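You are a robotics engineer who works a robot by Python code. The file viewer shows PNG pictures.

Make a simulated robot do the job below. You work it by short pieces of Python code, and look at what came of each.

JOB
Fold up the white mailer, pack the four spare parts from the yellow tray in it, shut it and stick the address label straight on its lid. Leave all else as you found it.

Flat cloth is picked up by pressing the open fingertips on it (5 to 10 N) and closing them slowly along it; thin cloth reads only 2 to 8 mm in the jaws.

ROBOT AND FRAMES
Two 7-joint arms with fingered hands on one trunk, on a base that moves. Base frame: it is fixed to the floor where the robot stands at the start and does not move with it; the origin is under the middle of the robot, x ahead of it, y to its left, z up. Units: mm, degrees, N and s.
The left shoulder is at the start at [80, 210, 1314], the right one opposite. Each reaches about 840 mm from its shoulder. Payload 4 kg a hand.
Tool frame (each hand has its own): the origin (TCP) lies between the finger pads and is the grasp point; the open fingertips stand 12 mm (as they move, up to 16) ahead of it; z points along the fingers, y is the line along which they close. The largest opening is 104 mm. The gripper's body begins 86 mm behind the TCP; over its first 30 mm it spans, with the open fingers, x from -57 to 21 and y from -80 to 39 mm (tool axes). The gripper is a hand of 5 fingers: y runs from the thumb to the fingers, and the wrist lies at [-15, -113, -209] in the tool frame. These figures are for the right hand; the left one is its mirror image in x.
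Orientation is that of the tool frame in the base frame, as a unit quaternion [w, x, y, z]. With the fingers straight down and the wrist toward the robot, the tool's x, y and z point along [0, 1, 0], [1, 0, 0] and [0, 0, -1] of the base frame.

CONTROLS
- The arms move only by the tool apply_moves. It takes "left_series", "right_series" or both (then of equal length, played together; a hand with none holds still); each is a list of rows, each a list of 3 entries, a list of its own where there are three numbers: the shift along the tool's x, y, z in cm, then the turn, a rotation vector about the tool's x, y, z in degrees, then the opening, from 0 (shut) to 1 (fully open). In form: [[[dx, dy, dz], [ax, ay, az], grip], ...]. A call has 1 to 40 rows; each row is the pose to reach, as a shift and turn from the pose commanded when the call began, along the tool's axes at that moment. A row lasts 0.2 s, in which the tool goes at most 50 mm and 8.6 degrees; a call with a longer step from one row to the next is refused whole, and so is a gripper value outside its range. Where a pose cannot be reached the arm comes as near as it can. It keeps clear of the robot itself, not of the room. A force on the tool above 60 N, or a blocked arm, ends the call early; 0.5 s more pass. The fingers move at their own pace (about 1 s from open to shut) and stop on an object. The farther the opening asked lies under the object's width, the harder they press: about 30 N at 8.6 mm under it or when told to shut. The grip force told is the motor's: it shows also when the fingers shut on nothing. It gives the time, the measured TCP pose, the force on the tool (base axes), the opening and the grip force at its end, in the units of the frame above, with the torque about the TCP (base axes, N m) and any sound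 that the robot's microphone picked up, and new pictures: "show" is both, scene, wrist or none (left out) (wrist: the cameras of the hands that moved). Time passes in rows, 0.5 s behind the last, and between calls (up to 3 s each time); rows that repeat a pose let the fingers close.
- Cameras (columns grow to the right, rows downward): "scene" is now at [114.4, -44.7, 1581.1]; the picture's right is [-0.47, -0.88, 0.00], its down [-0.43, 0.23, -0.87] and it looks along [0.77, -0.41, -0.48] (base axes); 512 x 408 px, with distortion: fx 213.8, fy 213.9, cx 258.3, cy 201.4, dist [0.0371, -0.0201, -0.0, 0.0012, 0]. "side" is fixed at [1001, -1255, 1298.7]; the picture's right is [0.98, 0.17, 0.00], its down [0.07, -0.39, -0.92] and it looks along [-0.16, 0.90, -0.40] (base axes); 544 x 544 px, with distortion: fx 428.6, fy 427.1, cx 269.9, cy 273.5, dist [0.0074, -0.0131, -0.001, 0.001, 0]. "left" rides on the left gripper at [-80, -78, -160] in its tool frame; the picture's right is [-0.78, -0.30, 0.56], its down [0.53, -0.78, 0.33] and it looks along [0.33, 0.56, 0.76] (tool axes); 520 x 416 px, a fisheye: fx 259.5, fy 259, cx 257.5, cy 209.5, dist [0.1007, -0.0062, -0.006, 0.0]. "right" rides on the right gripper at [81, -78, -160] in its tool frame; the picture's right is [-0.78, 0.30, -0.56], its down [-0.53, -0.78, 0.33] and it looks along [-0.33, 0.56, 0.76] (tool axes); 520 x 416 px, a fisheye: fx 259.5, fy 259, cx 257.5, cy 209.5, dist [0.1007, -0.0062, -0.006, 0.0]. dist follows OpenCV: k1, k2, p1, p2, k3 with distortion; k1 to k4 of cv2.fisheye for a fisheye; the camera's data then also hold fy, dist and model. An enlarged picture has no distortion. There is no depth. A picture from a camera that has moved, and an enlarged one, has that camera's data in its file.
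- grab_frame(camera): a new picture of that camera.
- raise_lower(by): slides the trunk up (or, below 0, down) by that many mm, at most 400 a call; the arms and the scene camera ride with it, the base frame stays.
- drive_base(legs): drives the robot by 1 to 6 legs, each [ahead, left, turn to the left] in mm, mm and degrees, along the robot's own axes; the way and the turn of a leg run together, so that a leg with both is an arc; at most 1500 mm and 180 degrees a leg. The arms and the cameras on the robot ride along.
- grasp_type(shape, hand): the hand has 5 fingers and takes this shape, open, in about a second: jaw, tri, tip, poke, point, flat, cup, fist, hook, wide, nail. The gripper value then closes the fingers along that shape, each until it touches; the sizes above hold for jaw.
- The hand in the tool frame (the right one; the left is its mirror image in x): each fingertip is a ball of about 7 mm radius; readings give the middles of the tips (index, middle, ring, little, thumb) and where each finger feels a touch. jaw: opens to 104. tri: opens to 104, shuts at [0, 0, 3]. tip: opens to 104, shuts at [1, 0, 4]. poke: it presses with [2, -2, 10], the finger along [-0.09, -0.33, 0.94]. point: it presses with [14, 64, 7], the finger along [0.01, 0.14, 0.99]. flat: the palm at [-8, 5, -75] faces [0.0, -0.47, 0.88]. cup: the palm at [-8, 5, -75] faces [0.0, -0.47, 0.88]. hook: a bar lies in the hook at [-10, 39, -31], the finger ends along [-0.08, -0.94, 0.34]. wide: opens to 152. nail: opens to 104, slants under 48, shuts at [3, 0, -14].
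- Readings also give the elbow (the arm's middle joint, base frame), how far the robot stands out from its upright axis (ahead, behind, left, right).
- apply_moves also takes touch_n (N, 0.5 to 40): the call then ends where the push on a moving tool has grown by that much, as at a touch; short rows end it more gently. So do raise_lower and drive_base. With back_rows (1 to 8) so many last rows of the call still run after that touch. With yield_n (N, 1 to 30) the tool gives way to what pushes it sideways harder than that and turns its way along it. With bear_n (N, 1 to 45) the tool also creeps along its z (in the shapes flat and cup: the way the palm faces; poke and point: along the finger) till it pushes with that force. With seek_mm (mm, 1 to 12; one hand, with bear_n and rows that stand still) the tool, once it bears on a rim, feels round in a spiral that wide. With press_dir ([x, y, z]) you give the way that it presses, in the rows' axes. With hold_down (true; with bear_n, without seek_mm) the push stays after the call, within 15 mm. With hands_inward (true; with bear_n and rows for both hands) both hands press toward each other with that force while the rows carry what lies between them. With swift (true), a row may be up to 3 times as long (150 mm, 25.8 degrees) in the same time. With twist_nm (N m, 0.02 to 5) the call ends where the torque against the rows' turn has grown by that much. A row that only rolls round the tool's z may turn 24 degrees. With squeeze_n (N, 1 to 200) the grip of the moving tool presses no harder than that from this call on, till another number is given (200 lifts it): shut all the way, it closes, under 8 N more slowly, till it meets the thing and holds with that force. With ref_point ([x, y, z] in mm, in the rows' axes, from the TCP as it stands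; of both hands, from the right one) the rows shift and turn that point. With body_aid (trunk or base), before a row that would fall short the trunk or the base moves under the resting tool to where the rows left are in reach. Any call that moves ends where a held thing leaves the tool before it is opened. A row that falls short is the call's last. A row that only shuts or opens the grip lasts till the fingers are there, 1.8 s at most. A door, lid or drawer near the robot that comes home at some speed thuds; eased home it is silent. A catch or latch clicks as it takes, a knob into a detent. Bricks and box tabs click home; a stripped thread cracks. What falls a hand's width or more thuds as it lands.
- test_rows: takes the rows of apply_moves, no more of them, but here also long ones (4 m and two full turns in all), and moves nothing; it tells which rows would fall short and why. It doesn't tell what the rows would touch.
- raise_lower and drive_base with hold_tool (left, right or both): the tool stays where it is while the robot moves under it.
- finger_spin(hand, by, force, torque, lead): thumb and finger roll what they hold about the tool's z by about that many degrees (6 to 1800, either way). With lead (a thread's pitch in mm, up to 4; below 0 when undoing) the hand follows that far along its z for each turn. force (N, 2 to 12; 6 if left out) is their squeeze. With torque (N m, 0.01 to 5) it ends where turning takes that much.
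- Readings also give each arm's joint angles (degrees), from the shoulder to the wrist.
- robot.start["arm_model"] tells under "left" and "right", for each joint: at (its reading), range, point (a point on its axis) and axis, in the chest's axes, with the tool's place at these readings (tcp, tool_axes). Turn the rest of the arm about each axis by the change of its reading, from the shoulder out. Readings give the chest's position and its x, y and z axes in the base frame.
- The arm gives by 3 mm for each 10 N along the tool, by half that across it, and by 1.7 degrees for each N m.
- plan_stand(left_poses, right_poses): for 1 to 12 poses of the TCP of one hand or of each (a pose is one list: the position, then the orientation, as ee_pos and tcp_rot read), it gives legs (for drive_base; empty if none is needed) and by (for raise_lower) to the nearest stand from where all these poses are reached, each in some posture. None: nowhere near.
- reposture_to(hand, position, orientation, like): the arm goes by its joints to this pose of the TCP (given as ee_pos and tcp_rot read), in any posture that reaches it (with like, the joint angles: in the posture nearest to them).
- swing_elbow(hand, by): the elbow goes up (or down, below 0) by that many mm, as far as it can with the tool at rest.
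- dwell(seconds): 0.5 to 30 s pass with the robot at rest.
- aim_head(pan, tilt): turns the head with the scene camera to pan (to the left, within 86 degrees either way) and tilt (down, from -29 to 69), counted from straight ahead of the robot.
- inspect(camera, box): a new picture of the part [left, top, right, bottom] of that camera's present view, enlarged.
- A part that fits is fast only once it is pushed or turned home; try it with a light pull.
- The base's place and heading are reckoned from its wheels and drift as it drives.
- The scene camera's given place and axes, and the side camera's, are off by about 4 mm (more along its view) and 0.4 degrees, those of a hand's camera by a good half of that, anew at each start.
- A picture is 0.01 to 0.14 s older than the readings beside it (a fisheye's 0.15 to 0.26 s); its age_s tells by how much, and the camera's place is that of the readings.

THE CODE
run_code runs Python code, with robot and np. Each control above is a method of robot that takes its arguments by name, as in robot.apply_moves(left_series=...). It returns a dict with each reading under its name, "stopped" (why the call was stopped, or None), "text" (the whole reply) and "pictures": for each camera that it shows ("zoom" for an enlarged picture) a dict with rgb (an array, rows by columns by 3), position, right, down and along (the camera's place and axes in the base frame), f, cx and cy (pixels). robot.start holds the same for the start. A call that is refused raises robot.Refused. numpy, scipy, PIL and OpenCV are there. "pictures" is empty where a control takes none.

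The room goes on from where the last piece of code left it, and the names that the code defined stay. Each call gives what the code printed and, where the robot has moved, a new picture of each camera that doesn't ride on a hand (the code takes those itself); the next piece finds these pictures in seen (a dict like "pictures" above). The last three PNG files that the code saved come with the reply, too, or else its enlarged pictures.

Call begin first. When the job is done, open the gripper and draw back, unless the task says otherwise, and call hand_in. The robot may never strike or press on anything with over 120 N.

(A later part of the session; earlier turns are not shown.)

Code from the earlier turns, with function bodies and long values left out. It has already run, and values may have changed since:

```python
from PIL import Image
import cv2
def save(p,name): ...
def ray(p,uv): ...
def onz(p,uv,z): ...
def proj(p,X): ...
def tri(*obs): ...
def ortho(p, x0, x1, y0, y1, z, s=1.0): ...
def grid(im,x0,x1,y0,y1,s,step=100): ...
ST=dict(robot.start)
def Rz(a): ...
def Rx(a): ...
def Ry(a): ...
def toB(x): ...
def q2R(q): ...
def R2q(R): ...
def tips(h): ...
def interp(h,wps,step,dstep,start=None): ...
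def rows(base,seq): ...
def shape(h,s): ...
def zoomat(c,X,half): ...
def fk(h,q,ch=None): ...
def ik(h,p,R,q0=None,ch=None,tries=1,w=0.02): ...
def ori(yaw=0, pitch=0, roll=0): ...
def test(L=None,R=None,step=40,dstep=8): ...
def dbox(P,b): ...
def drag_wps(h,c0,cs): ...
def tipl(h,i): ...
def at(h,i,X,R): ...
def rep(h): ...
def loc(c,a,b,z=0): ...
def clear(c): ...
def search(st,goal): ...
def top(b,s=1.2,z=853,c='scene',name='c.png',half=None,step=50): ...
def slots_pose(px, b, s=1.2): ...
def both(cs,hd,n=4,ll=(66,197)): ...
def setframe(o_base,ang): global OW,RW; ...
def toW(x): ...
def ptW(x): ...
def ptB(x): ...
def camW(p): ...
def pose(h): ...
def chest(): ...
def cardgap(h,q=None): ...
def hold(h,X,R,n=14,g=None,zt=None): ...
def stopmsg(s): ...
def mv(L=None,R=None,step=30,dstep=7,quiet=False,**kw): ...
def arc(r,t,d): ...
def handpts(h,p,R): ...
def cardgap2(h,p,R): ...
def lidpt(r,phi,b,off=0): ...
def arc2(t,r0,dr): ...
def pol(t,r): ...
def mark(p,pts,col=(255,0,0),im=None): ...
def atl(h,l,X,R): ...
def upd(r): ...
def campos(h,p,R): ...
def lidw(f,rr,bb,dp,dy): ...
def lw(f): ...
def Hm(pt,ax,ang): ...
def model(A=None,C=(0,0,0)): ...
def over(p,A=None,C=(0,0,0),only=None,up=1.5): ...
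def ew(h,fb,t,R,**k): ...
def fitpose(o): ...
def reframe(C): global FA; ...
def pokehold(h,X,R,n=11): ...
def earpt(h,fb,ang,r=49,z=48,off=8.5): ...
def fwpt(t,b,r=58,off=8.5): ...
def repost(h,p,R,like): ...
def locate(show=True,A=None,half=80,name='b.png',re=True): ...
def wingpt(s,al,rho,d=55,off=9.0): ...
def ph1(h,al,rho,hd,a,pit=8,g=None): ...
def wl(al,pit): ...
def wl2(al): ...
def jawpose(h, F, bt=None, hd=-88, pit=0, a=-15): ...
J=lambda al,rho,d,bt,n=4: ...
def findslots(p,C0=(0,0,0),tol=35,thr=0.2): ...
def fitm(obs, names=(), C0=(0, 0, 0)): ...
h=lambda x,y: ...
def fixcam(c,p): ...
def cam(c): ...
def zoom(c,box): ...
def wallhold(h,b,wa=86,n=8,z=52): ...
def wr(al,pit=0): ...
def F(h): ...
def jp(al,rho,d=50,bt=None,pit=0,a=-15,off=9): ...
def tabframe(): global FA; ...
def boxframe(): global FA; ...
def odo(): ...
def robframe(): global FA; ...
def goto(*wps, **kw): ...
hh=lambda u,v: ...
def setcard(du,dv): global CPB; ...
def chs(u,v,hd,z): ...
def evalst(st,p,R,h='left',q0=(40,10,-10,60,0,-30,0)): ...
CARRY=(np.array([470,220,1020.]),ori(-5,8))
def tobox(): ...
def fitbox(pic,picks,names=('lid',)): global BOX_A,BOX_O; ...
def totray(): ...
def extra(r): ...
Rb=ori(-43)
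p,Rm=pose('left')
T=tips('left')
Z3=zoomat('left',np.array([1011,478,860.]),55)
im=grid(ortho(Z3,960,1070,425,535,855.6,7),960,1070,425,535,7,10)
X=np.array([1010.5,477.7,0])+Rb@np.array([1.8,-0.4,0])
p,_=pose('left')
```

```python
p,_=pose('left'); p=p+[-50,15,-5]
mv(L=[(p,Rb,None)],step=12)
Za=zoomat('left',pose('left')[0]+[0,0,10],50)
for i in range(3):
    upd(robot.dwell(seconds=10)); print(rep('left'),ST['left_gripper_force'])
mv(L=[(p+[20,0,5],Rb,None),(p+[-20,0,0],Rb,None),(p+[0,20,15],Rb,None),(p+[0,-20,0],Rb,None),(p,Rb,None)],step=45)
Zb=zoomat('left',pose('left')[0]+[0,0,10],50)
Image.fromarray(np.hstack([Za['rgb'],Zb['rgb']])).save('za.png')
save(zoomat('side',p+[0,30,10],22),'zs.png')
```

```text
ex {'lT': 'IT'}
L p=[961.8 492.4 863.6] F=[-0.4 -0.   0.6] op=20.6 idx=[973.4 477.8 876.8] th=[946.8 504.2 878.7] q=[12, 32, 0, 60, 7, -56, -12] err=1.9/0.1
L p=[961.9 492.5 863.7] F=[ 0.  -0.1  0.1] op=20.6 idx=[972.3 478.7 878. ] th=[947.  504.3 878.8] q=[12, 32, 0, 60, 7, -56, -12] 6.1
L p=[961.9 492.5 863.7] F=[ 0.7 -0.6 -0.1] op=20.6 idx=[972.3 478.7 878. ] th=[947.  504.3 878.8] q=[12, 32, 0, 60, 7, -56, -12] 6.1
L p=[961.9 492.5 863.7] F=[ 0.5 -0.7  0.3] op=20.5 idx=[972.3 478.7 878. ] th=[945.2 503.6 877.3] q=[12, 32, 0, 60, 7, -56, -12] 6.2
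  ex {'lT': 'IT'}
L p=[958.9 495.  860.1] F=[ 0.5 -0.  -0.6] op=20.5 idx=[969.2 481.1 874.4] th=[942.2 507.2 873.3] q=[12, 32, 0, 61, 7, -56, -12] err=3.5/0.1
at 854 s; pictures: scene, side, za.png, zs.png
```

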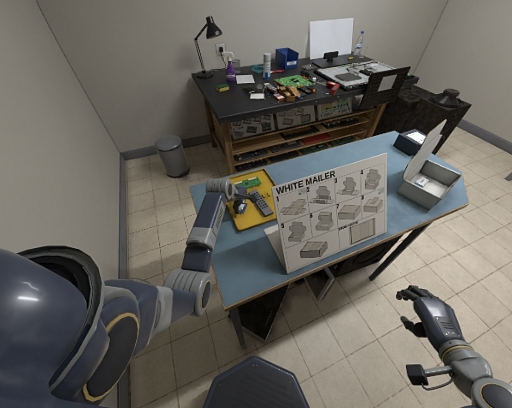

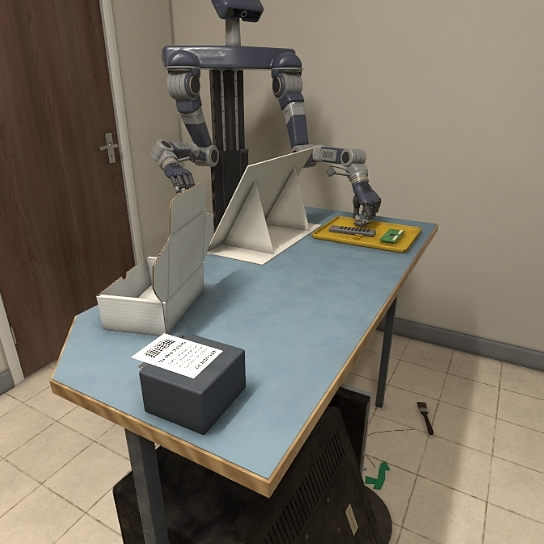

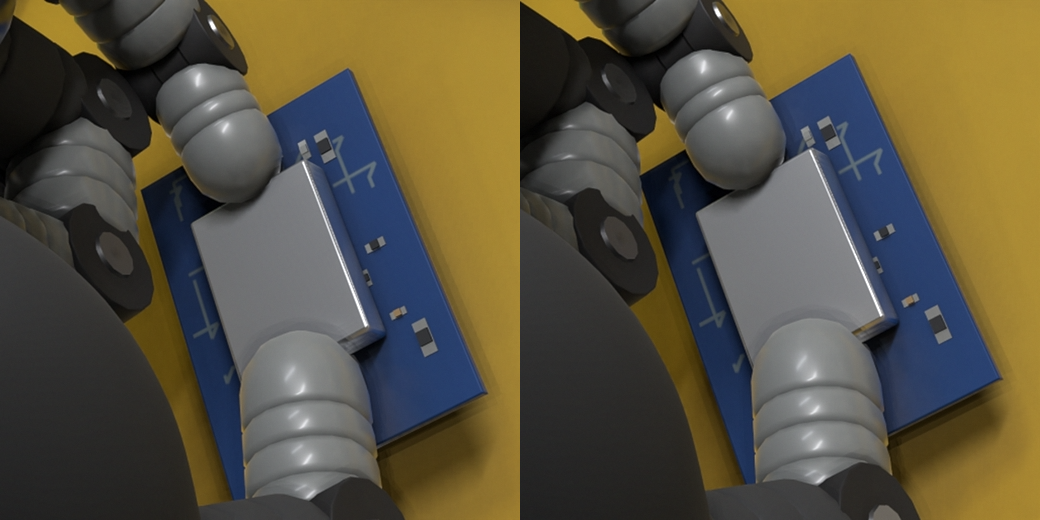

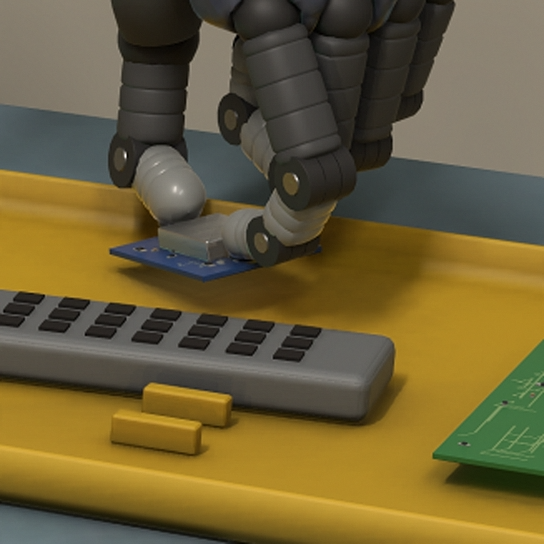

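```python
p,_=pose('left')
mv(L=[(p+[0,10,50],Rb,None),(np.array([900,590,960.]),ori(-48,4),None)],step=15)
def tobox(dv=0):
    upd(robot.raise_lower(by=60))
    o=odo(); r=goto((o[0],o[1],-22),(200,770,-10))
    if r['stopped']: return
    robframe(); mv(L=[CARRY],step=20); print(ST['stands out'])
    r=goto((90,770,0),(90,-200+dv,0),(180,-465+dv,15))
    if r['stopped']: return
    r=goto((250,-465+dv,15))
    boxframe(); upd(robot.aim_head(pan=8,tilt=55)); print(rep('left'))
tobox(-25)
za=zoomat('scene',np.array([10,-20,60.]),70)
Image.fromarray(over(za,{},only=['floor'],up=2)).save('zb.png')
```

```text
ex {'lT': 'IT'}
L p=[900.5 588.4 960.7] F=[ 0.9 -0.1 -1.3] op=20.6 idx=[908.9 574.4 976.1] th=[885.3 602.1 973.3] q=[20, 18, 4, 98, 16, -79, -24] err=1.8/0.3
drive [198.8 770.7  -9.5] None None [574.0, 270.0, 387.0, 380.0]
  ex {'lT': 'IT'}
L p=[ 470.1  221.3 1019.7] F=[ 0.  -0.1 -0.2] op=21.1 idx=[ 485.4  217.6 1036.5] th=[ 449.5  221.2 1031.4] q=[12, 1, -2, 114, 11, -72, -14] err=1.4/0.2
[520.0, 270.0, 293.0, 380.0]
drive [ 179.5 -491.6   14.6] None None [521.0, 270.0, 292.0, 381.0]
drive [ 245.  -492.4   15.2] None None [520.0, 270.0, 293.0, 380.0]
L p=[-62.3 126.3 170.1] F=[0.6 0.1 0.3] op=19.9 idx=[-47.4 122.  185.2] th=[-82.5 125.4 182.7] q=[12, 1, -2, 114, 11, -72, -14]
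at 877 s; pictures: scene, side, zb.png
```

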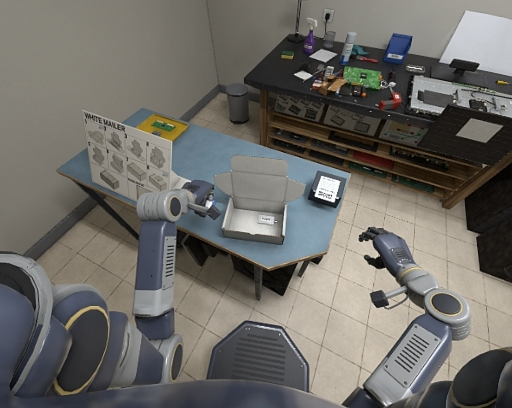

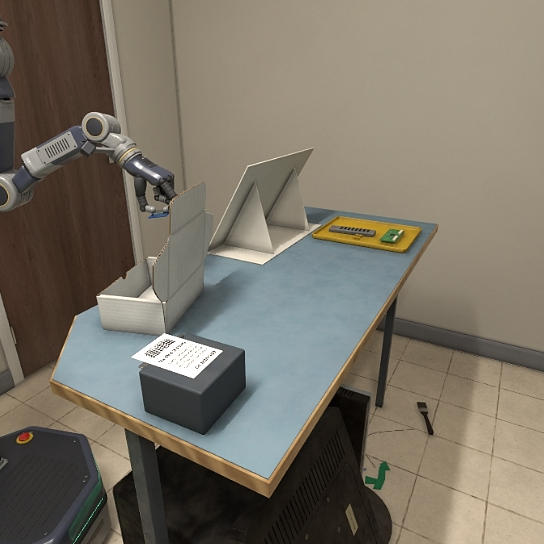

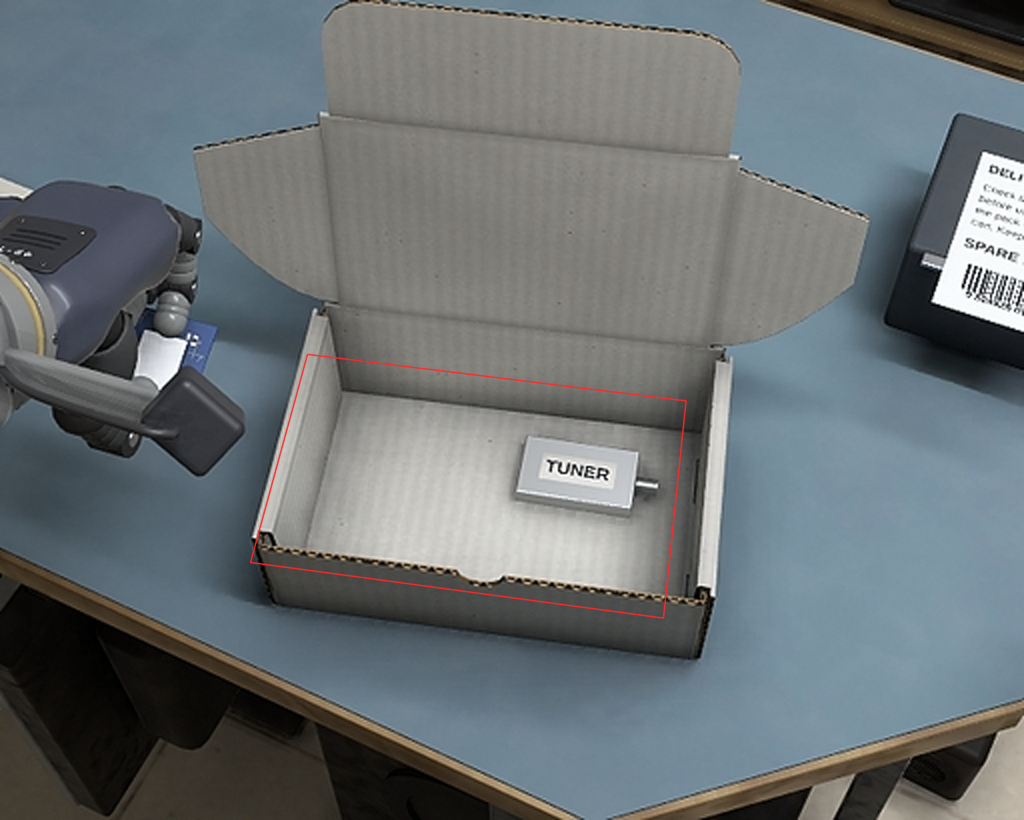

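```python
fitbox(za,dict(dl=(194,150),dr=(869,217),ll=(320,114),lr=(740,157),fr=(700,657),fl=(274,602),notch=(481,583),bl=(343,391)))
Rp=ori(0,12)
mv(L=[(np.array([-25,60,130.]),ori(0,10),None),(np.array([0,32,90.]),Rp,None)],step=15)
r=mv(L=[(np.array([16,32,25.]),Rp,None)],step=5,touch_n=1.2)
if not r['stopped']: r=mv(L=[(np.array([21,32,-3.]),Rp,None)],step=2,touch_n=1.0)
save(zoomat('left',pose('left')[0],130),'za.png')
```

```text
C [-18.9 -18.9   0.7] {'lid': np.float64(-4.6)} res 3.6
  ex {'lT': 'IT'}
L p=[ 1.2 31.7 90.3] F=[-0.1  0.9 -0.6] op=20.6 idx=[ 15.4  28.2 106.9] th=[-19.8  29.1 101.4] q=[-2, 2, -16, 95, -18, -51, 24] err=1.3/0.1
  ex {'lT': 'IT'}
L p=[15.5 32.5 24.8] F=[-0.2 -0.2 -0.2] op=20.6 idx=[29.7 29.1 41.4] th=[-5.5 29.9 35.9] q=[-2, 4, -16, 81, -21, -39, 29] err=0.7/0.1
  ex {'lT': 'IT'}
  STOP stopped in row 12 (left hand): the force on the tool changed by as much as was asked of 15
L p=[19.6 31.   5.3] F=[-0.3  0.8 -0.2] op=21.1 idx=[34.4 27.9 23.1] th=[-1.4 28.5 16.3] q=[-3, 5, -16, 76, -22, -36, 32] err=8.5/0.1
at 885 s; pictures: scene, side, zb.png, za.png
```

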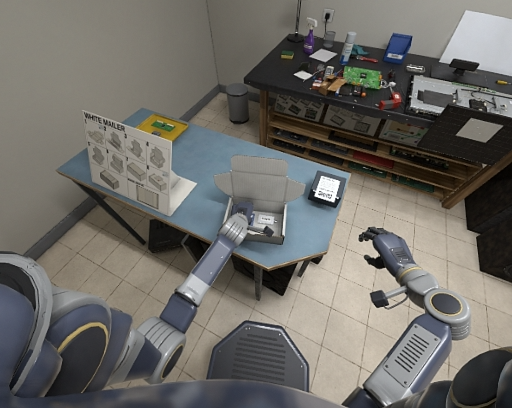

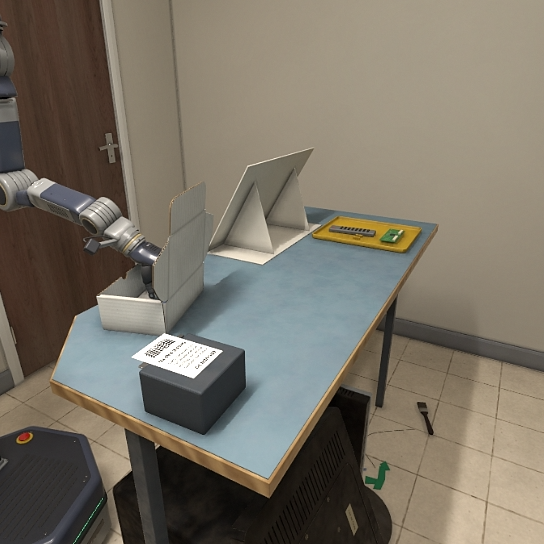

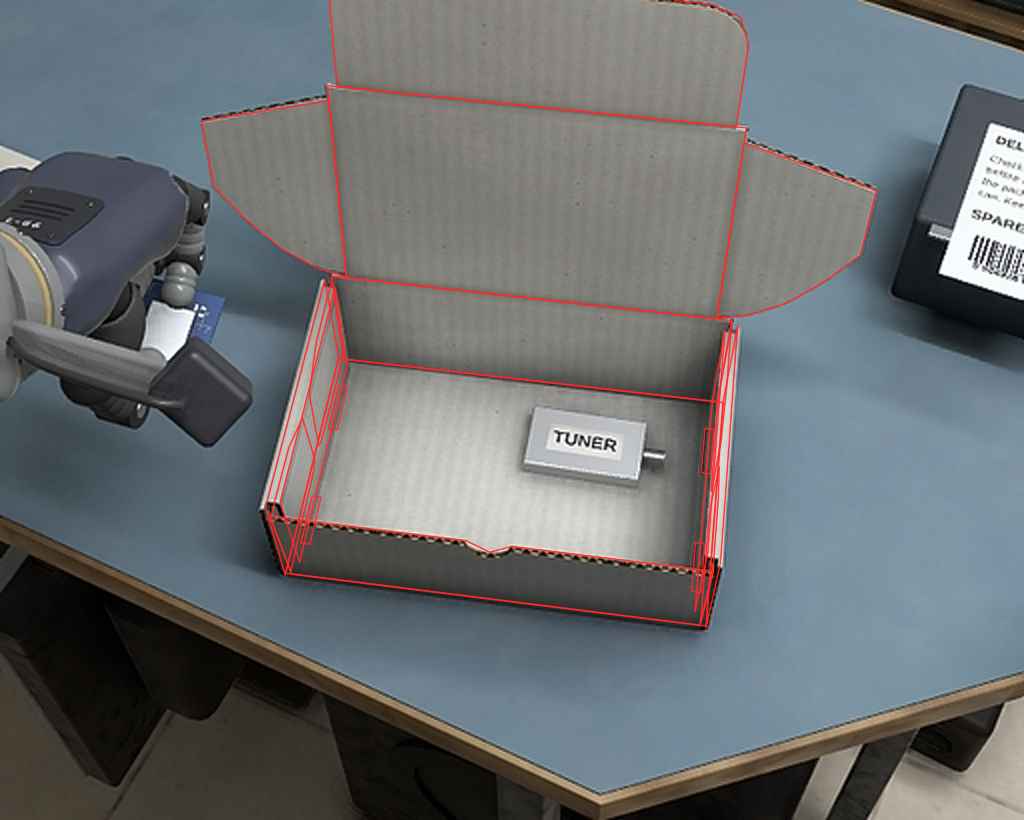

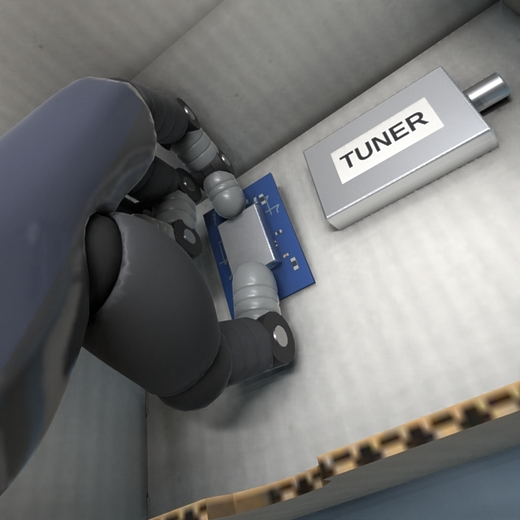

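```python
Rp=ori(0,24)
mv(L=[(np.array([20,32,13.]),ori(0,15),None),(np.array([27,32,17.]),Rp,None),(np.array([36,32,17.]),Rp,None)],step=3,touch_n=1.2)
r=mv(L=[(np.array([36,32,3.]),Rp,None)],step=2,touch_n=1.0)
p,_=pose('left')
mv(L=[(p+[0,0,2],Rp,0.31,3),(p+[0,0,2],Rp,0.31,2)])
mv(L=[(p+[-6,0,25],Rp,0.31),(p+[-40,0,110],Rp,0.31)],step=12)
mv(L=[(np.array([-60,100,165.]),ori(-5,8),0.42)],step=25)
za=zoomat('scene',np.array([10,0,60.]),70); Image.fromarray(over(za,{},only=['floor','fw'],up=2)).save('zb.png')
```

```text
ex {'lT': 'IT'}
L p=[35.2 32.  17.7] F=[-0.6 -0.2  0.6] op=20.8 idx=[45.2 28.8 37.3] th=[12.3 30.2 22.8] q=[-3, 2, -15, 74, -44, -22, 52] err=1.0/0.2
  ex {'lT': 'IT'}
  STOP stopped in row 5 (left hand): the force on the tool changed by as much as was asked of 8
L p=[34.7 31.  11.1] F=[-0.3  0.1 -0.2] op=19.5 idx=[45.9 29.6 30.1] th=[10.6 28.9 16.5] q=[-3, 2, -15, 73, -46, -22, 54] err=8.3/0.2
  ex {'lT': 'I'}
L p=[35.1 32.9 14.2] F=[-0.2 -0.   0.3] op=34.8 idx=[52.  30.6 37.4] th=[ 5.9 32.6 17.9] q=[-3, 2, -15, 73, -46, -22, 53] err=2.3/0.2
L p=[ -3.6  30.8 120.7] F=[0.2 0.2 0. ] op=33.7 idx=[ 12.8  29.1 143.9] th=[-32.7  30.5 124.5] q=[-4, -5, -15, 101, -29, -39, 32] err=1.8/0.2
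L p=[-59.5  99.  164.9] F=[-0.1 -0.2 -0.2] op=43.5 idx=[-32.6  95.6 182.3] th=[-91.  101.2 175.9] q=[2, -3, -4, 118, 2, -70, -3] err=1.1/0.4
at 894 s; pictures: scene, side, zb.png
```

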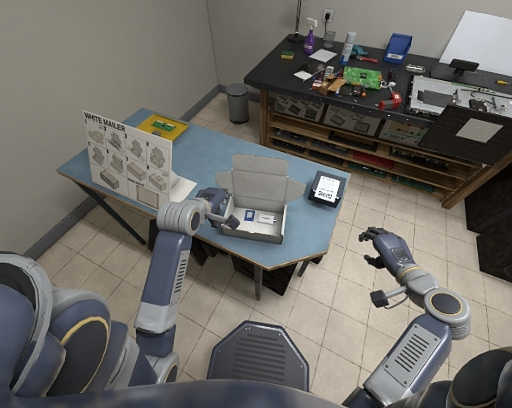

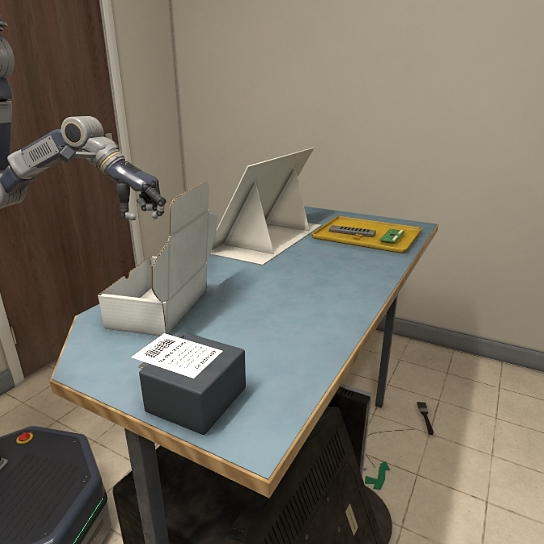

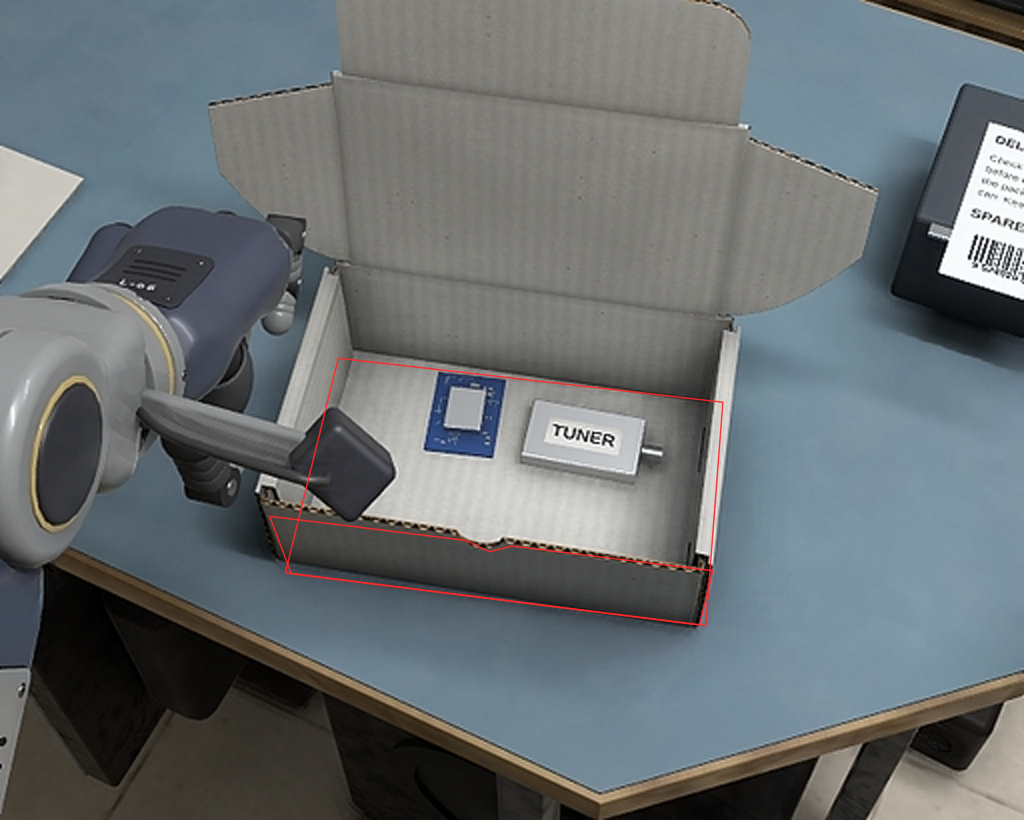

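```python
def totray(du=0,dv=0):
    robframe(); mv(L=[(np.array([450,230,1025.]),ori(-5,8),None)],step=25,quiet=True)
    r=goto((160+du,-400+dv,0),(90+du,-200+dv,0),(90+du,790+dv,-20))
    if r['stopped']: return
    robframe(); mv(L=[(np.array([480,330,1025.]),ori(-5,8),None)],step=25,quiet=True)
    r=goto((300+du,790+dv,-45),(312+du,735+dv,-45))
    upd(robot.raise_lower(by=-60)); tabframe(); upd(robot.aim_head(pan=20,tilt=48))
    print(rep('left'),cardgap('left'))
totray(-8,-40)
shape('left','tri')
Z2=zoomat('scene',np.array([985,420,860.]),50)
im=grid(ortho(Z2,790,1180,260,580,870,2.6),790,1180,260,580,2.6,50); save(im,'c.png')
```

```text
drive [ 87.1 754.3 -20.8] None None [507.0, 270.0, 300.0, 380.0]
drive [303.9 698.7 -45.3] None None [542.0, 270.0, 403.0, 382.0]
L p=[873.7 585.5 964.6] F=[-0.  -0.2  0.3] op=43.5 idx=[890.3 564.1 982.1] th=[853.1 609.4 975.5] q=[18, 11, 12, 106, 23, -78, -33] [346, 251, 185]
at 915 s; pictures: scene, side, c.png
```

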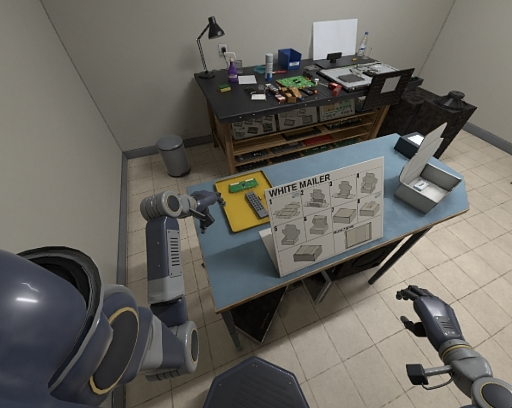

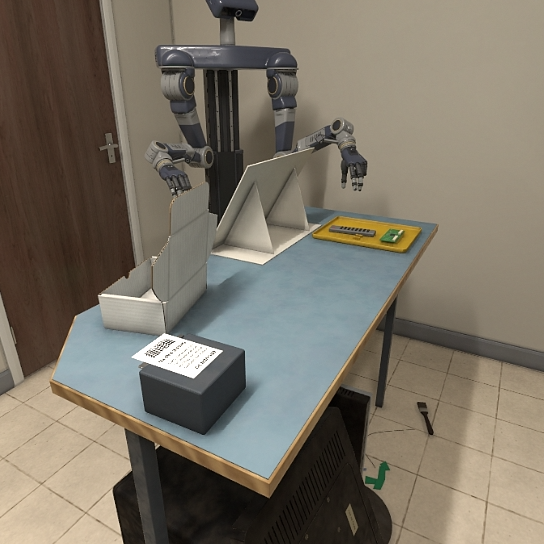

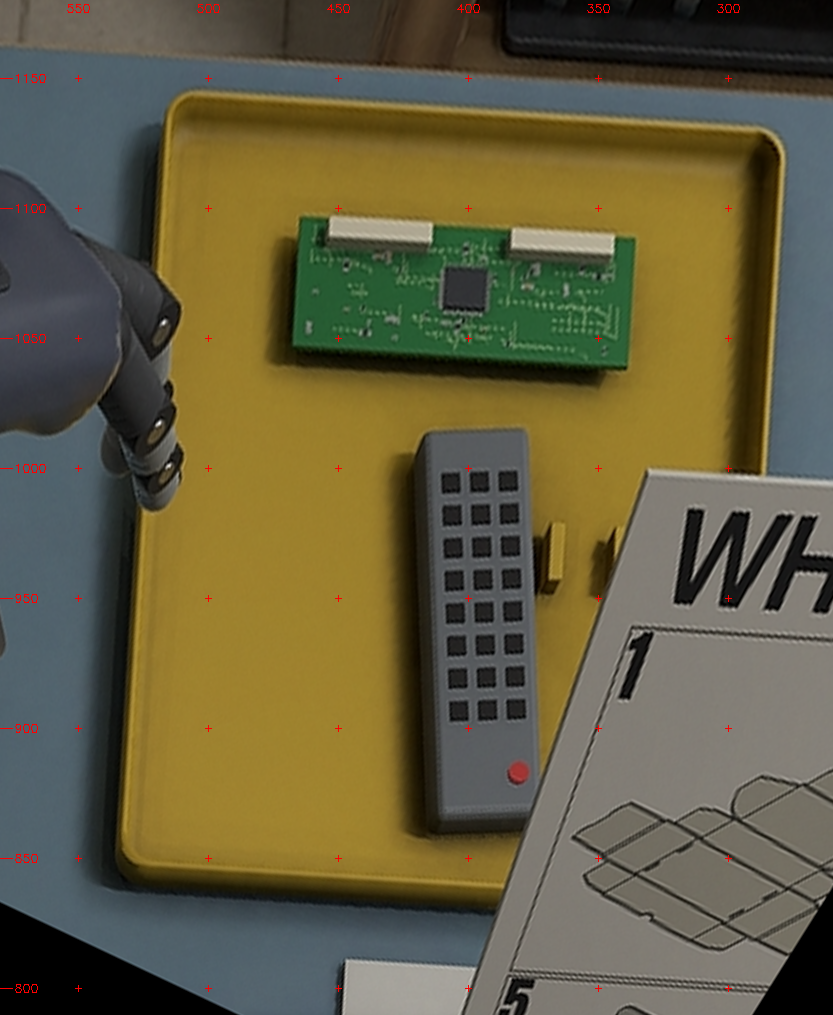

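```python
setcard(3,-52)
Rr_=ori(-88); X=np.array([938,394.5,0])
mv(L=[(np.array([930,500,960.]),ori(-70,4),0.55),(X+[0,0,915],Rr_,0.55)],step=25)
print(cardgap('left'),cardgap2('left',*pose('left')))
Z3=zoomat('left',np.array([941,394,868.]),110)
im=grid(ortho(Z3,850,1030,330,460,870,4),850,1030,330,460,4,25); save(im,'c.png')
```

```text
L p=[937.8 394.2 914.6] F=[0.1 0.6 0.4] op=56.2 idx=[929.7 358.7 910.6] th=[937.2 430.6 912. ] q=[12, 51, 3, 41, 30, -72, -62] err=0.5/0.4
[228, 147, 180] 79.0
at 919 s; pictures: scene, side, c.png
```

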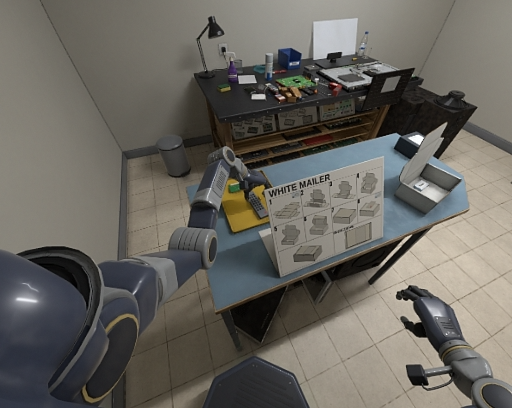

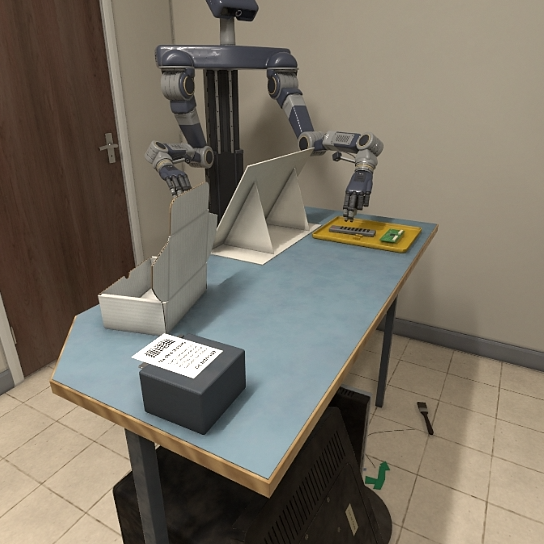

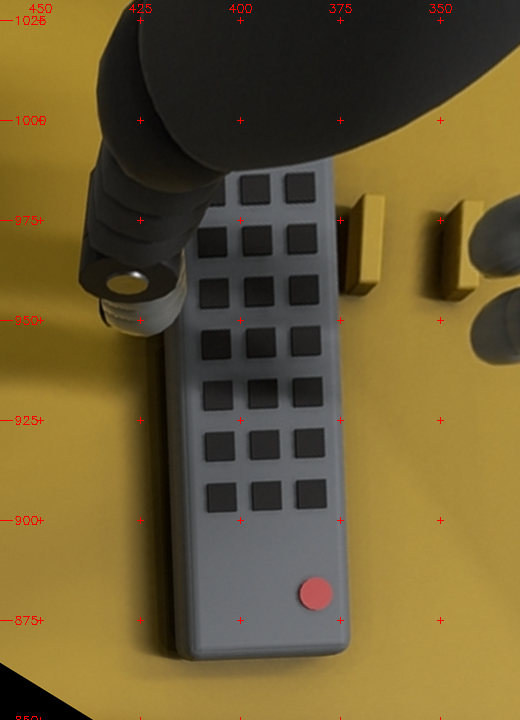

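```python
X=np.array([938.5,394.5,0])
mv(L=[(X+[0,0,885],Rr_,0.53)],step=10,quiet=True)
r=mv(L=[(X+[0,0,866.5],Rr_,0.53)],step=3,touch_n=2)
p,_=pose('left'); print(tips('left')[[0,1,4]].round(1))
if p[2]<870:
    mv(L=[(p,Rr_,0.36,3),(p,Rr_,0.1,2),(p,Rr_,0.1,2)],squeeze_n=20); print(ST['left_gripper_force'])
    mv(L=[(p+[0,0,25],Rr_,None)],step=6)
save(zoomat('left',pose('left')[0],120),'za.png')
save(zoomat('side',pose('left')[0]+[0,50,-10],45),'zs.png')
```

```text
L p=[937.3 394.4 865.5] F=[ 0.5 -0.5  0.1] op=55.4 idx=[929.3 358.8 861.6] th=[936.7 430.7 862.8] q=[12, 50, 4, 32, 31, -64, -67] err=1.5/0.3
[[929.3 358.8 861.6]
 [947.7 359.9 861.9]
 [936.7 430.7 862.8]]
  ex {'lT': 'IMT'}
L p=[937.4 394.7 865.3] F=[-0.   0.3 -0.2] op=36.7 idx=[930.4 368.4 861.3] th=[935.8 419.8 863.6] q=[12, 50, 4, 32, 32, -64, -67] err=0.4/0.4
19.7
  ex {'lT': 'IMT'}
L p=[937.2 395.  891.7] F=[ 0.1 -0.2 -1.3] op=36.5 idx=[930.2 368.7 887.5] th=[935.8 419.6 888.8] q=[12, 50, 3, 37, 30, -68, -64] err=1.3/0.2
at 926 s; pictures: scene, side, za.png, zs.png
```

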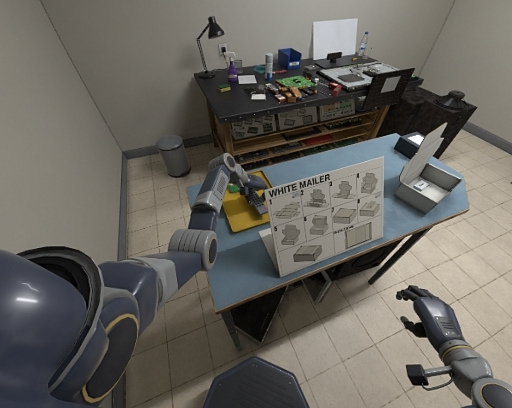

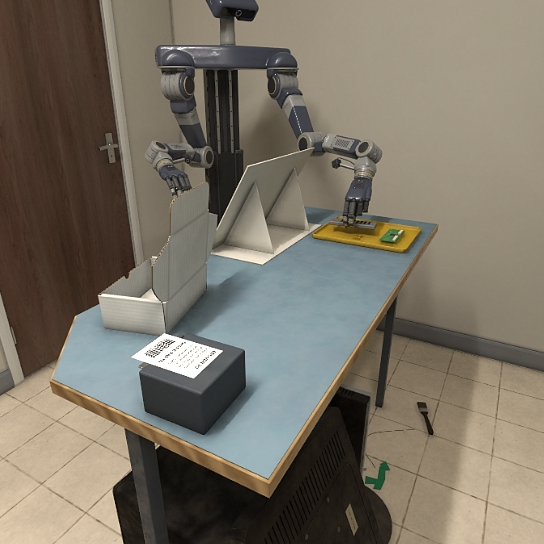

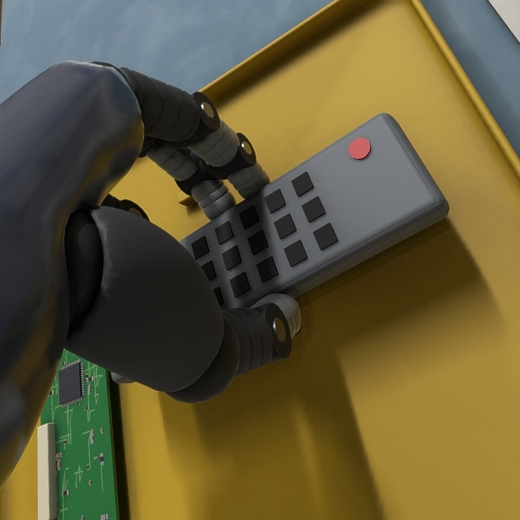

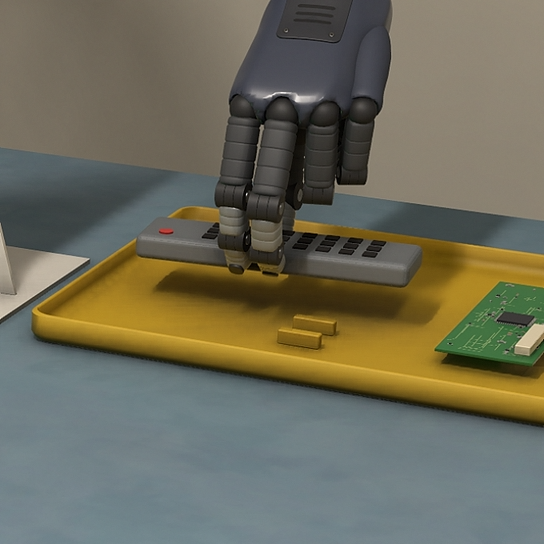

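```python
mv(L=[(np.array([945,450,935.]),ori(-80,2),None),(np.array([900,575,960.]),ori(-50,4),None)],step=18)
print(cardgap('left'),cardgap2('left',*pose('left')))
def tobox(du=0,dv=0):
    upd(robot.raise_lower(by=60))
    o=odo(); r=goto((o[0],o[1],-22),(200+du,790+dv,-10))
    if r['stopped']: return
    robframe(); mv(L=[CARRY],step=20); print(ST['stands out'])
    r=goto((100+du,790+dv,0),(100+du,-200+dv,0),(190+du,-455+dv,15))
    if r['stopped']: return
    r=goto((260+du,-455+dv,15))
    boxframe(); upd(robot.aim_head(pan=8,tilt=55)); print(rep('left'))
tobox(-20,-55)
za=zoomat('scene',np.array([10,-10,60.]),70)
Image.fromarray(over(za,{},only=['floor'],up=2)).save('zb.png')
```

```text
ex {'lT': 'IMT'}
L p=[901.  573.4 960.6] F=[ 0.7  0.2 -0.4] op=36.5 idx=[912.  548.2 958.1] th=[884.8 591.6 956.2] q=[19, 19, 10, 98, 18, -82, -31] err=2.0/0.5
[325, 246, 204] 130.0
drive [179.7 732.   -9.5] None None [568.0, 270.0, 412.0, 380.0]
  ex {'lT': 'IMT'}
L p=[ 470.3  220.3 1019.6] F=[-0.7 -0.7 -0.3] op=36.1 idx=[ 495.7  209.7 1019.5] th=[ 446.8  219.9 1012.9] q=[7, 2, 2, 114, 11, -72, -14] err=0.6/0.4
[528.0, 270.0, 294.0, 380.0]
drive [ 164.  -506.1   14.7] None None [528.0, 270.0, 293.0, 381.0]
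drive [ 243.2 -505.5   14.8] None None [527.0, 270.0, 294.0, 380.0]
L p=[-48.5 130.  170.6] F=[0.9 0.6 0.1] op=35.6 idx=[-23.  118.9 171. ] th=[-73.3 130.6 163.9] q=[7, 2, 2, 114, 11, -72, -14]
at 949 s; pictures: scene, side, zb.png
```

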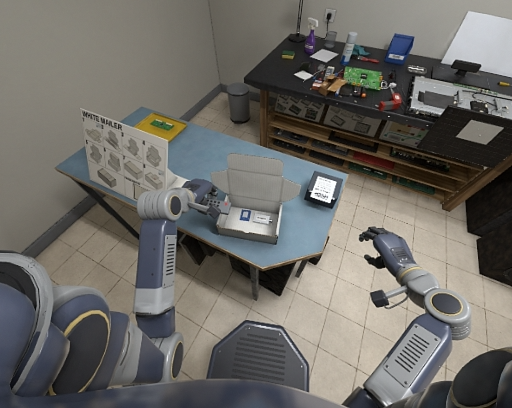

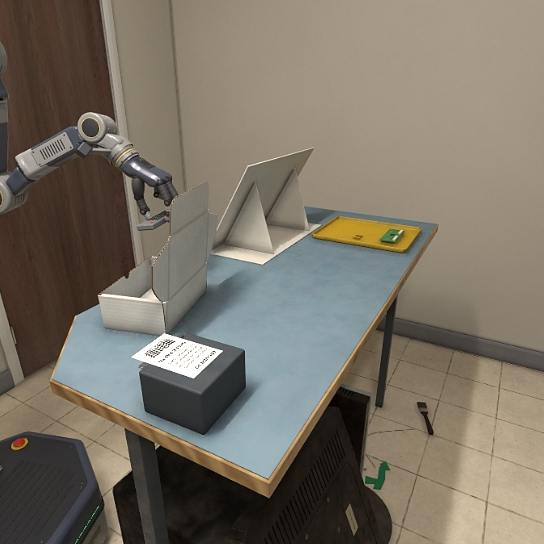

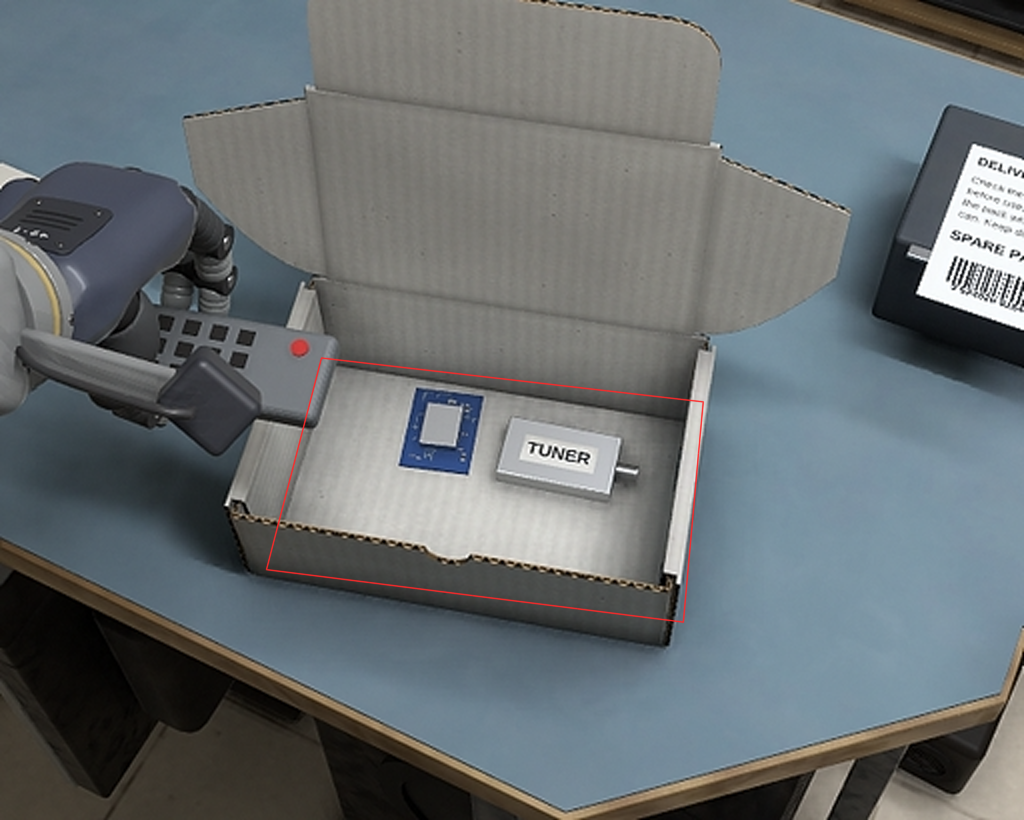

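```python
fitbox(za,dict(dl=(184,118),dr=(851,211),ll=(306,87),lr=(720,145),fr=(667,645),fl=(248,572),notch=(449,562),bl=(328,362)))
Z4=zoomat('scene',np.array([10,0,20.]),50)
for k,z in(('tuner',15),('blue',4.6)): pass
Rp=ori(0,-5)
mv(L=[(np.array([-25,40,135.]),ori(0,2),None),(np.array([-15,-3,105.]),Rp,None)],step=15)
r=mv(L=[(np.array([-17,-3,45.]),Rp,None)],step=5,touch_n=1.5)
save(zoomat('left',pose('left')[0],140),'za.png')
save(zoomat('side',np.array([0,0,90.]),80),'zs.png')
```

```text
C [-7.4  4.  -2.8] {'lid': np.float64(-4.9)} res 3.5
  ex {'lT': 'IMT'}
L p=[-13.9  -3.1 105. ] F=[-0.7 -0.2 -0.9] op=35.6 idx=[ 11.9 -11.6  99.2] th=[-38.9  -2.6 104.8] q=[-9, 14, -10, 93, -6, -76, 16] err=1.1/0.3
  ex {'lT': 'IMT'}
L p=[-17.3  -4.   44.5] F=[ 0.4 -1.  -0.5] op=35.6 idx=[  8.5 -12.6  38.9] th=[-42.2  -3.5  44.2] q=[-8, 10, -10, 85, -7, -64, 17] err=1.1/0.3
at 954 s; pictures: scene, side, zb.png, za.png, zs.png
```

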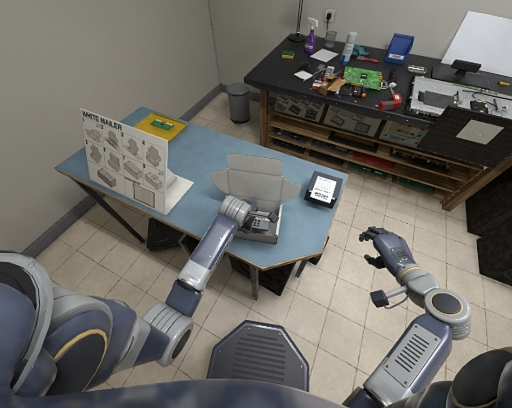

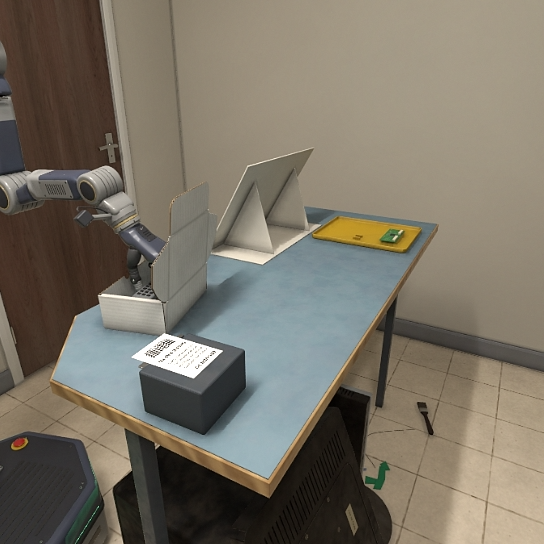

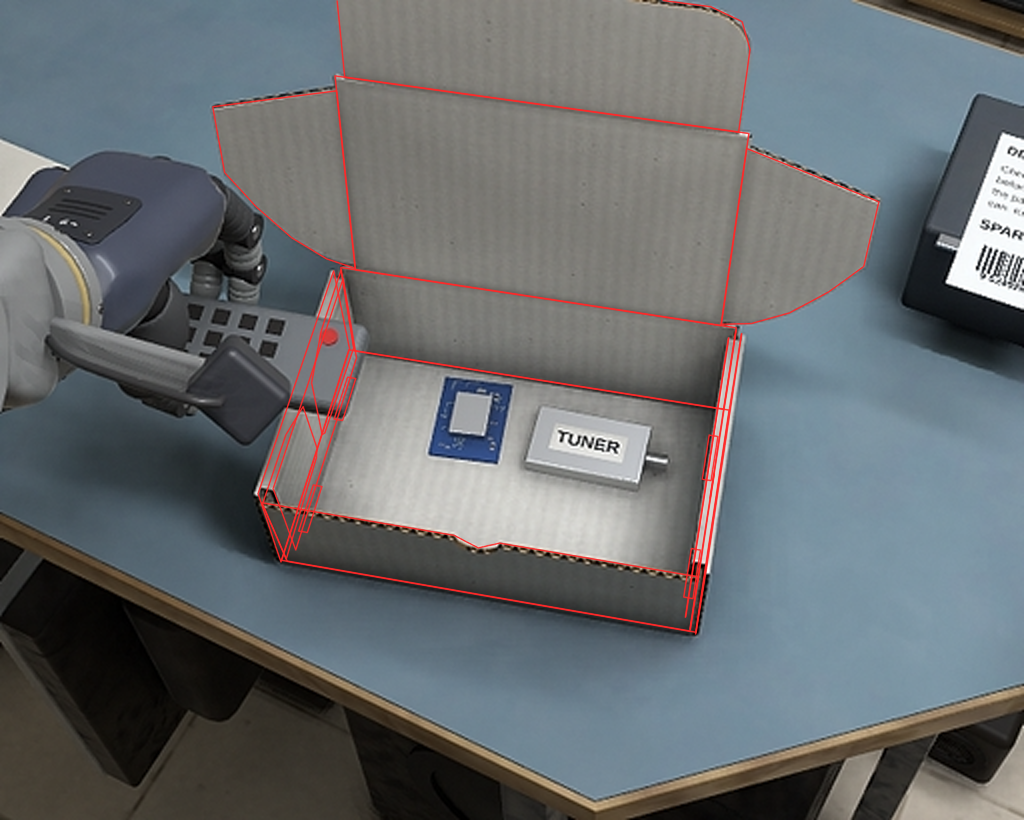

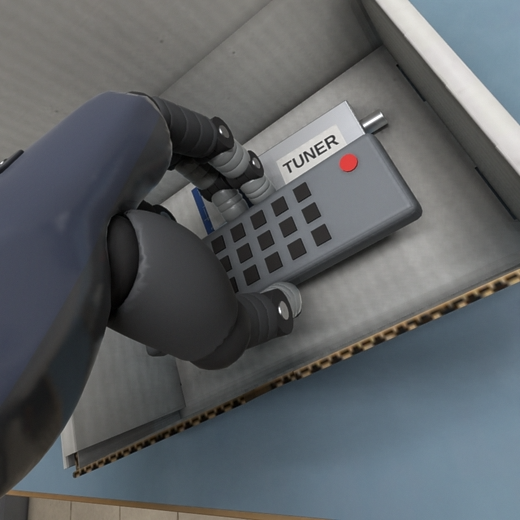

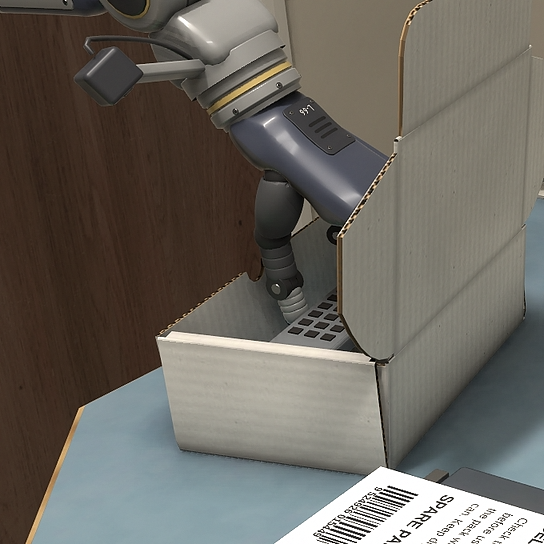

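```python
Rp=ori(0,-3)
r=mv(L=[(np.array([-21,-3,26.]),Rp,None),(np.array([-21,-3,9.]),Rp,None)],step=2.5,touch_n=1.5)
p,_=pose('left'); print(tips('left')[[0,1,4]].round(1))
save(zoomat('left',pose('left')[0],140),'za.png')
if p[2]<20:
    mv(L=[(p+[0,0,1],Rp,0.455,4),(p+[0,0,1],Rp,0.455,1)])
    mv(L=[(p+[2,0,30],Rp,0.455),(p+[0,0,100],Rp,0.455)],step=12)
    mv(L=[(np.array([-60,100,165.]),ori(-5,8),0.45)],step=25)
    za=zoomat('scene',np.array([10,0,60.]),70); Image.fromarray(over(za,{},only=['floor','fw'],up=2)).save('zb.png')
```

```text
ex {'lT': 'IMT'}
  STOP stopped in row 10 (left hand): the force on the tool changed by as much as was asked of 15
L p=[-20.   -2.8  24.3] F=[ 0.2 -0.9 -0.7] op=35.7 idx=[  5.9 -11.5  19.5] th=[-44.9  -2.2  23.1] q=[-9, 8, -10, 83, -9, -58, 19] err=15.3/0.2
[[  5.9 -11.5  19.5]
 [  6.1   6.4  19.5]
 [-44.9  -2.2  23.1]]
at 957 s; pictures: scene, side, za.png
```

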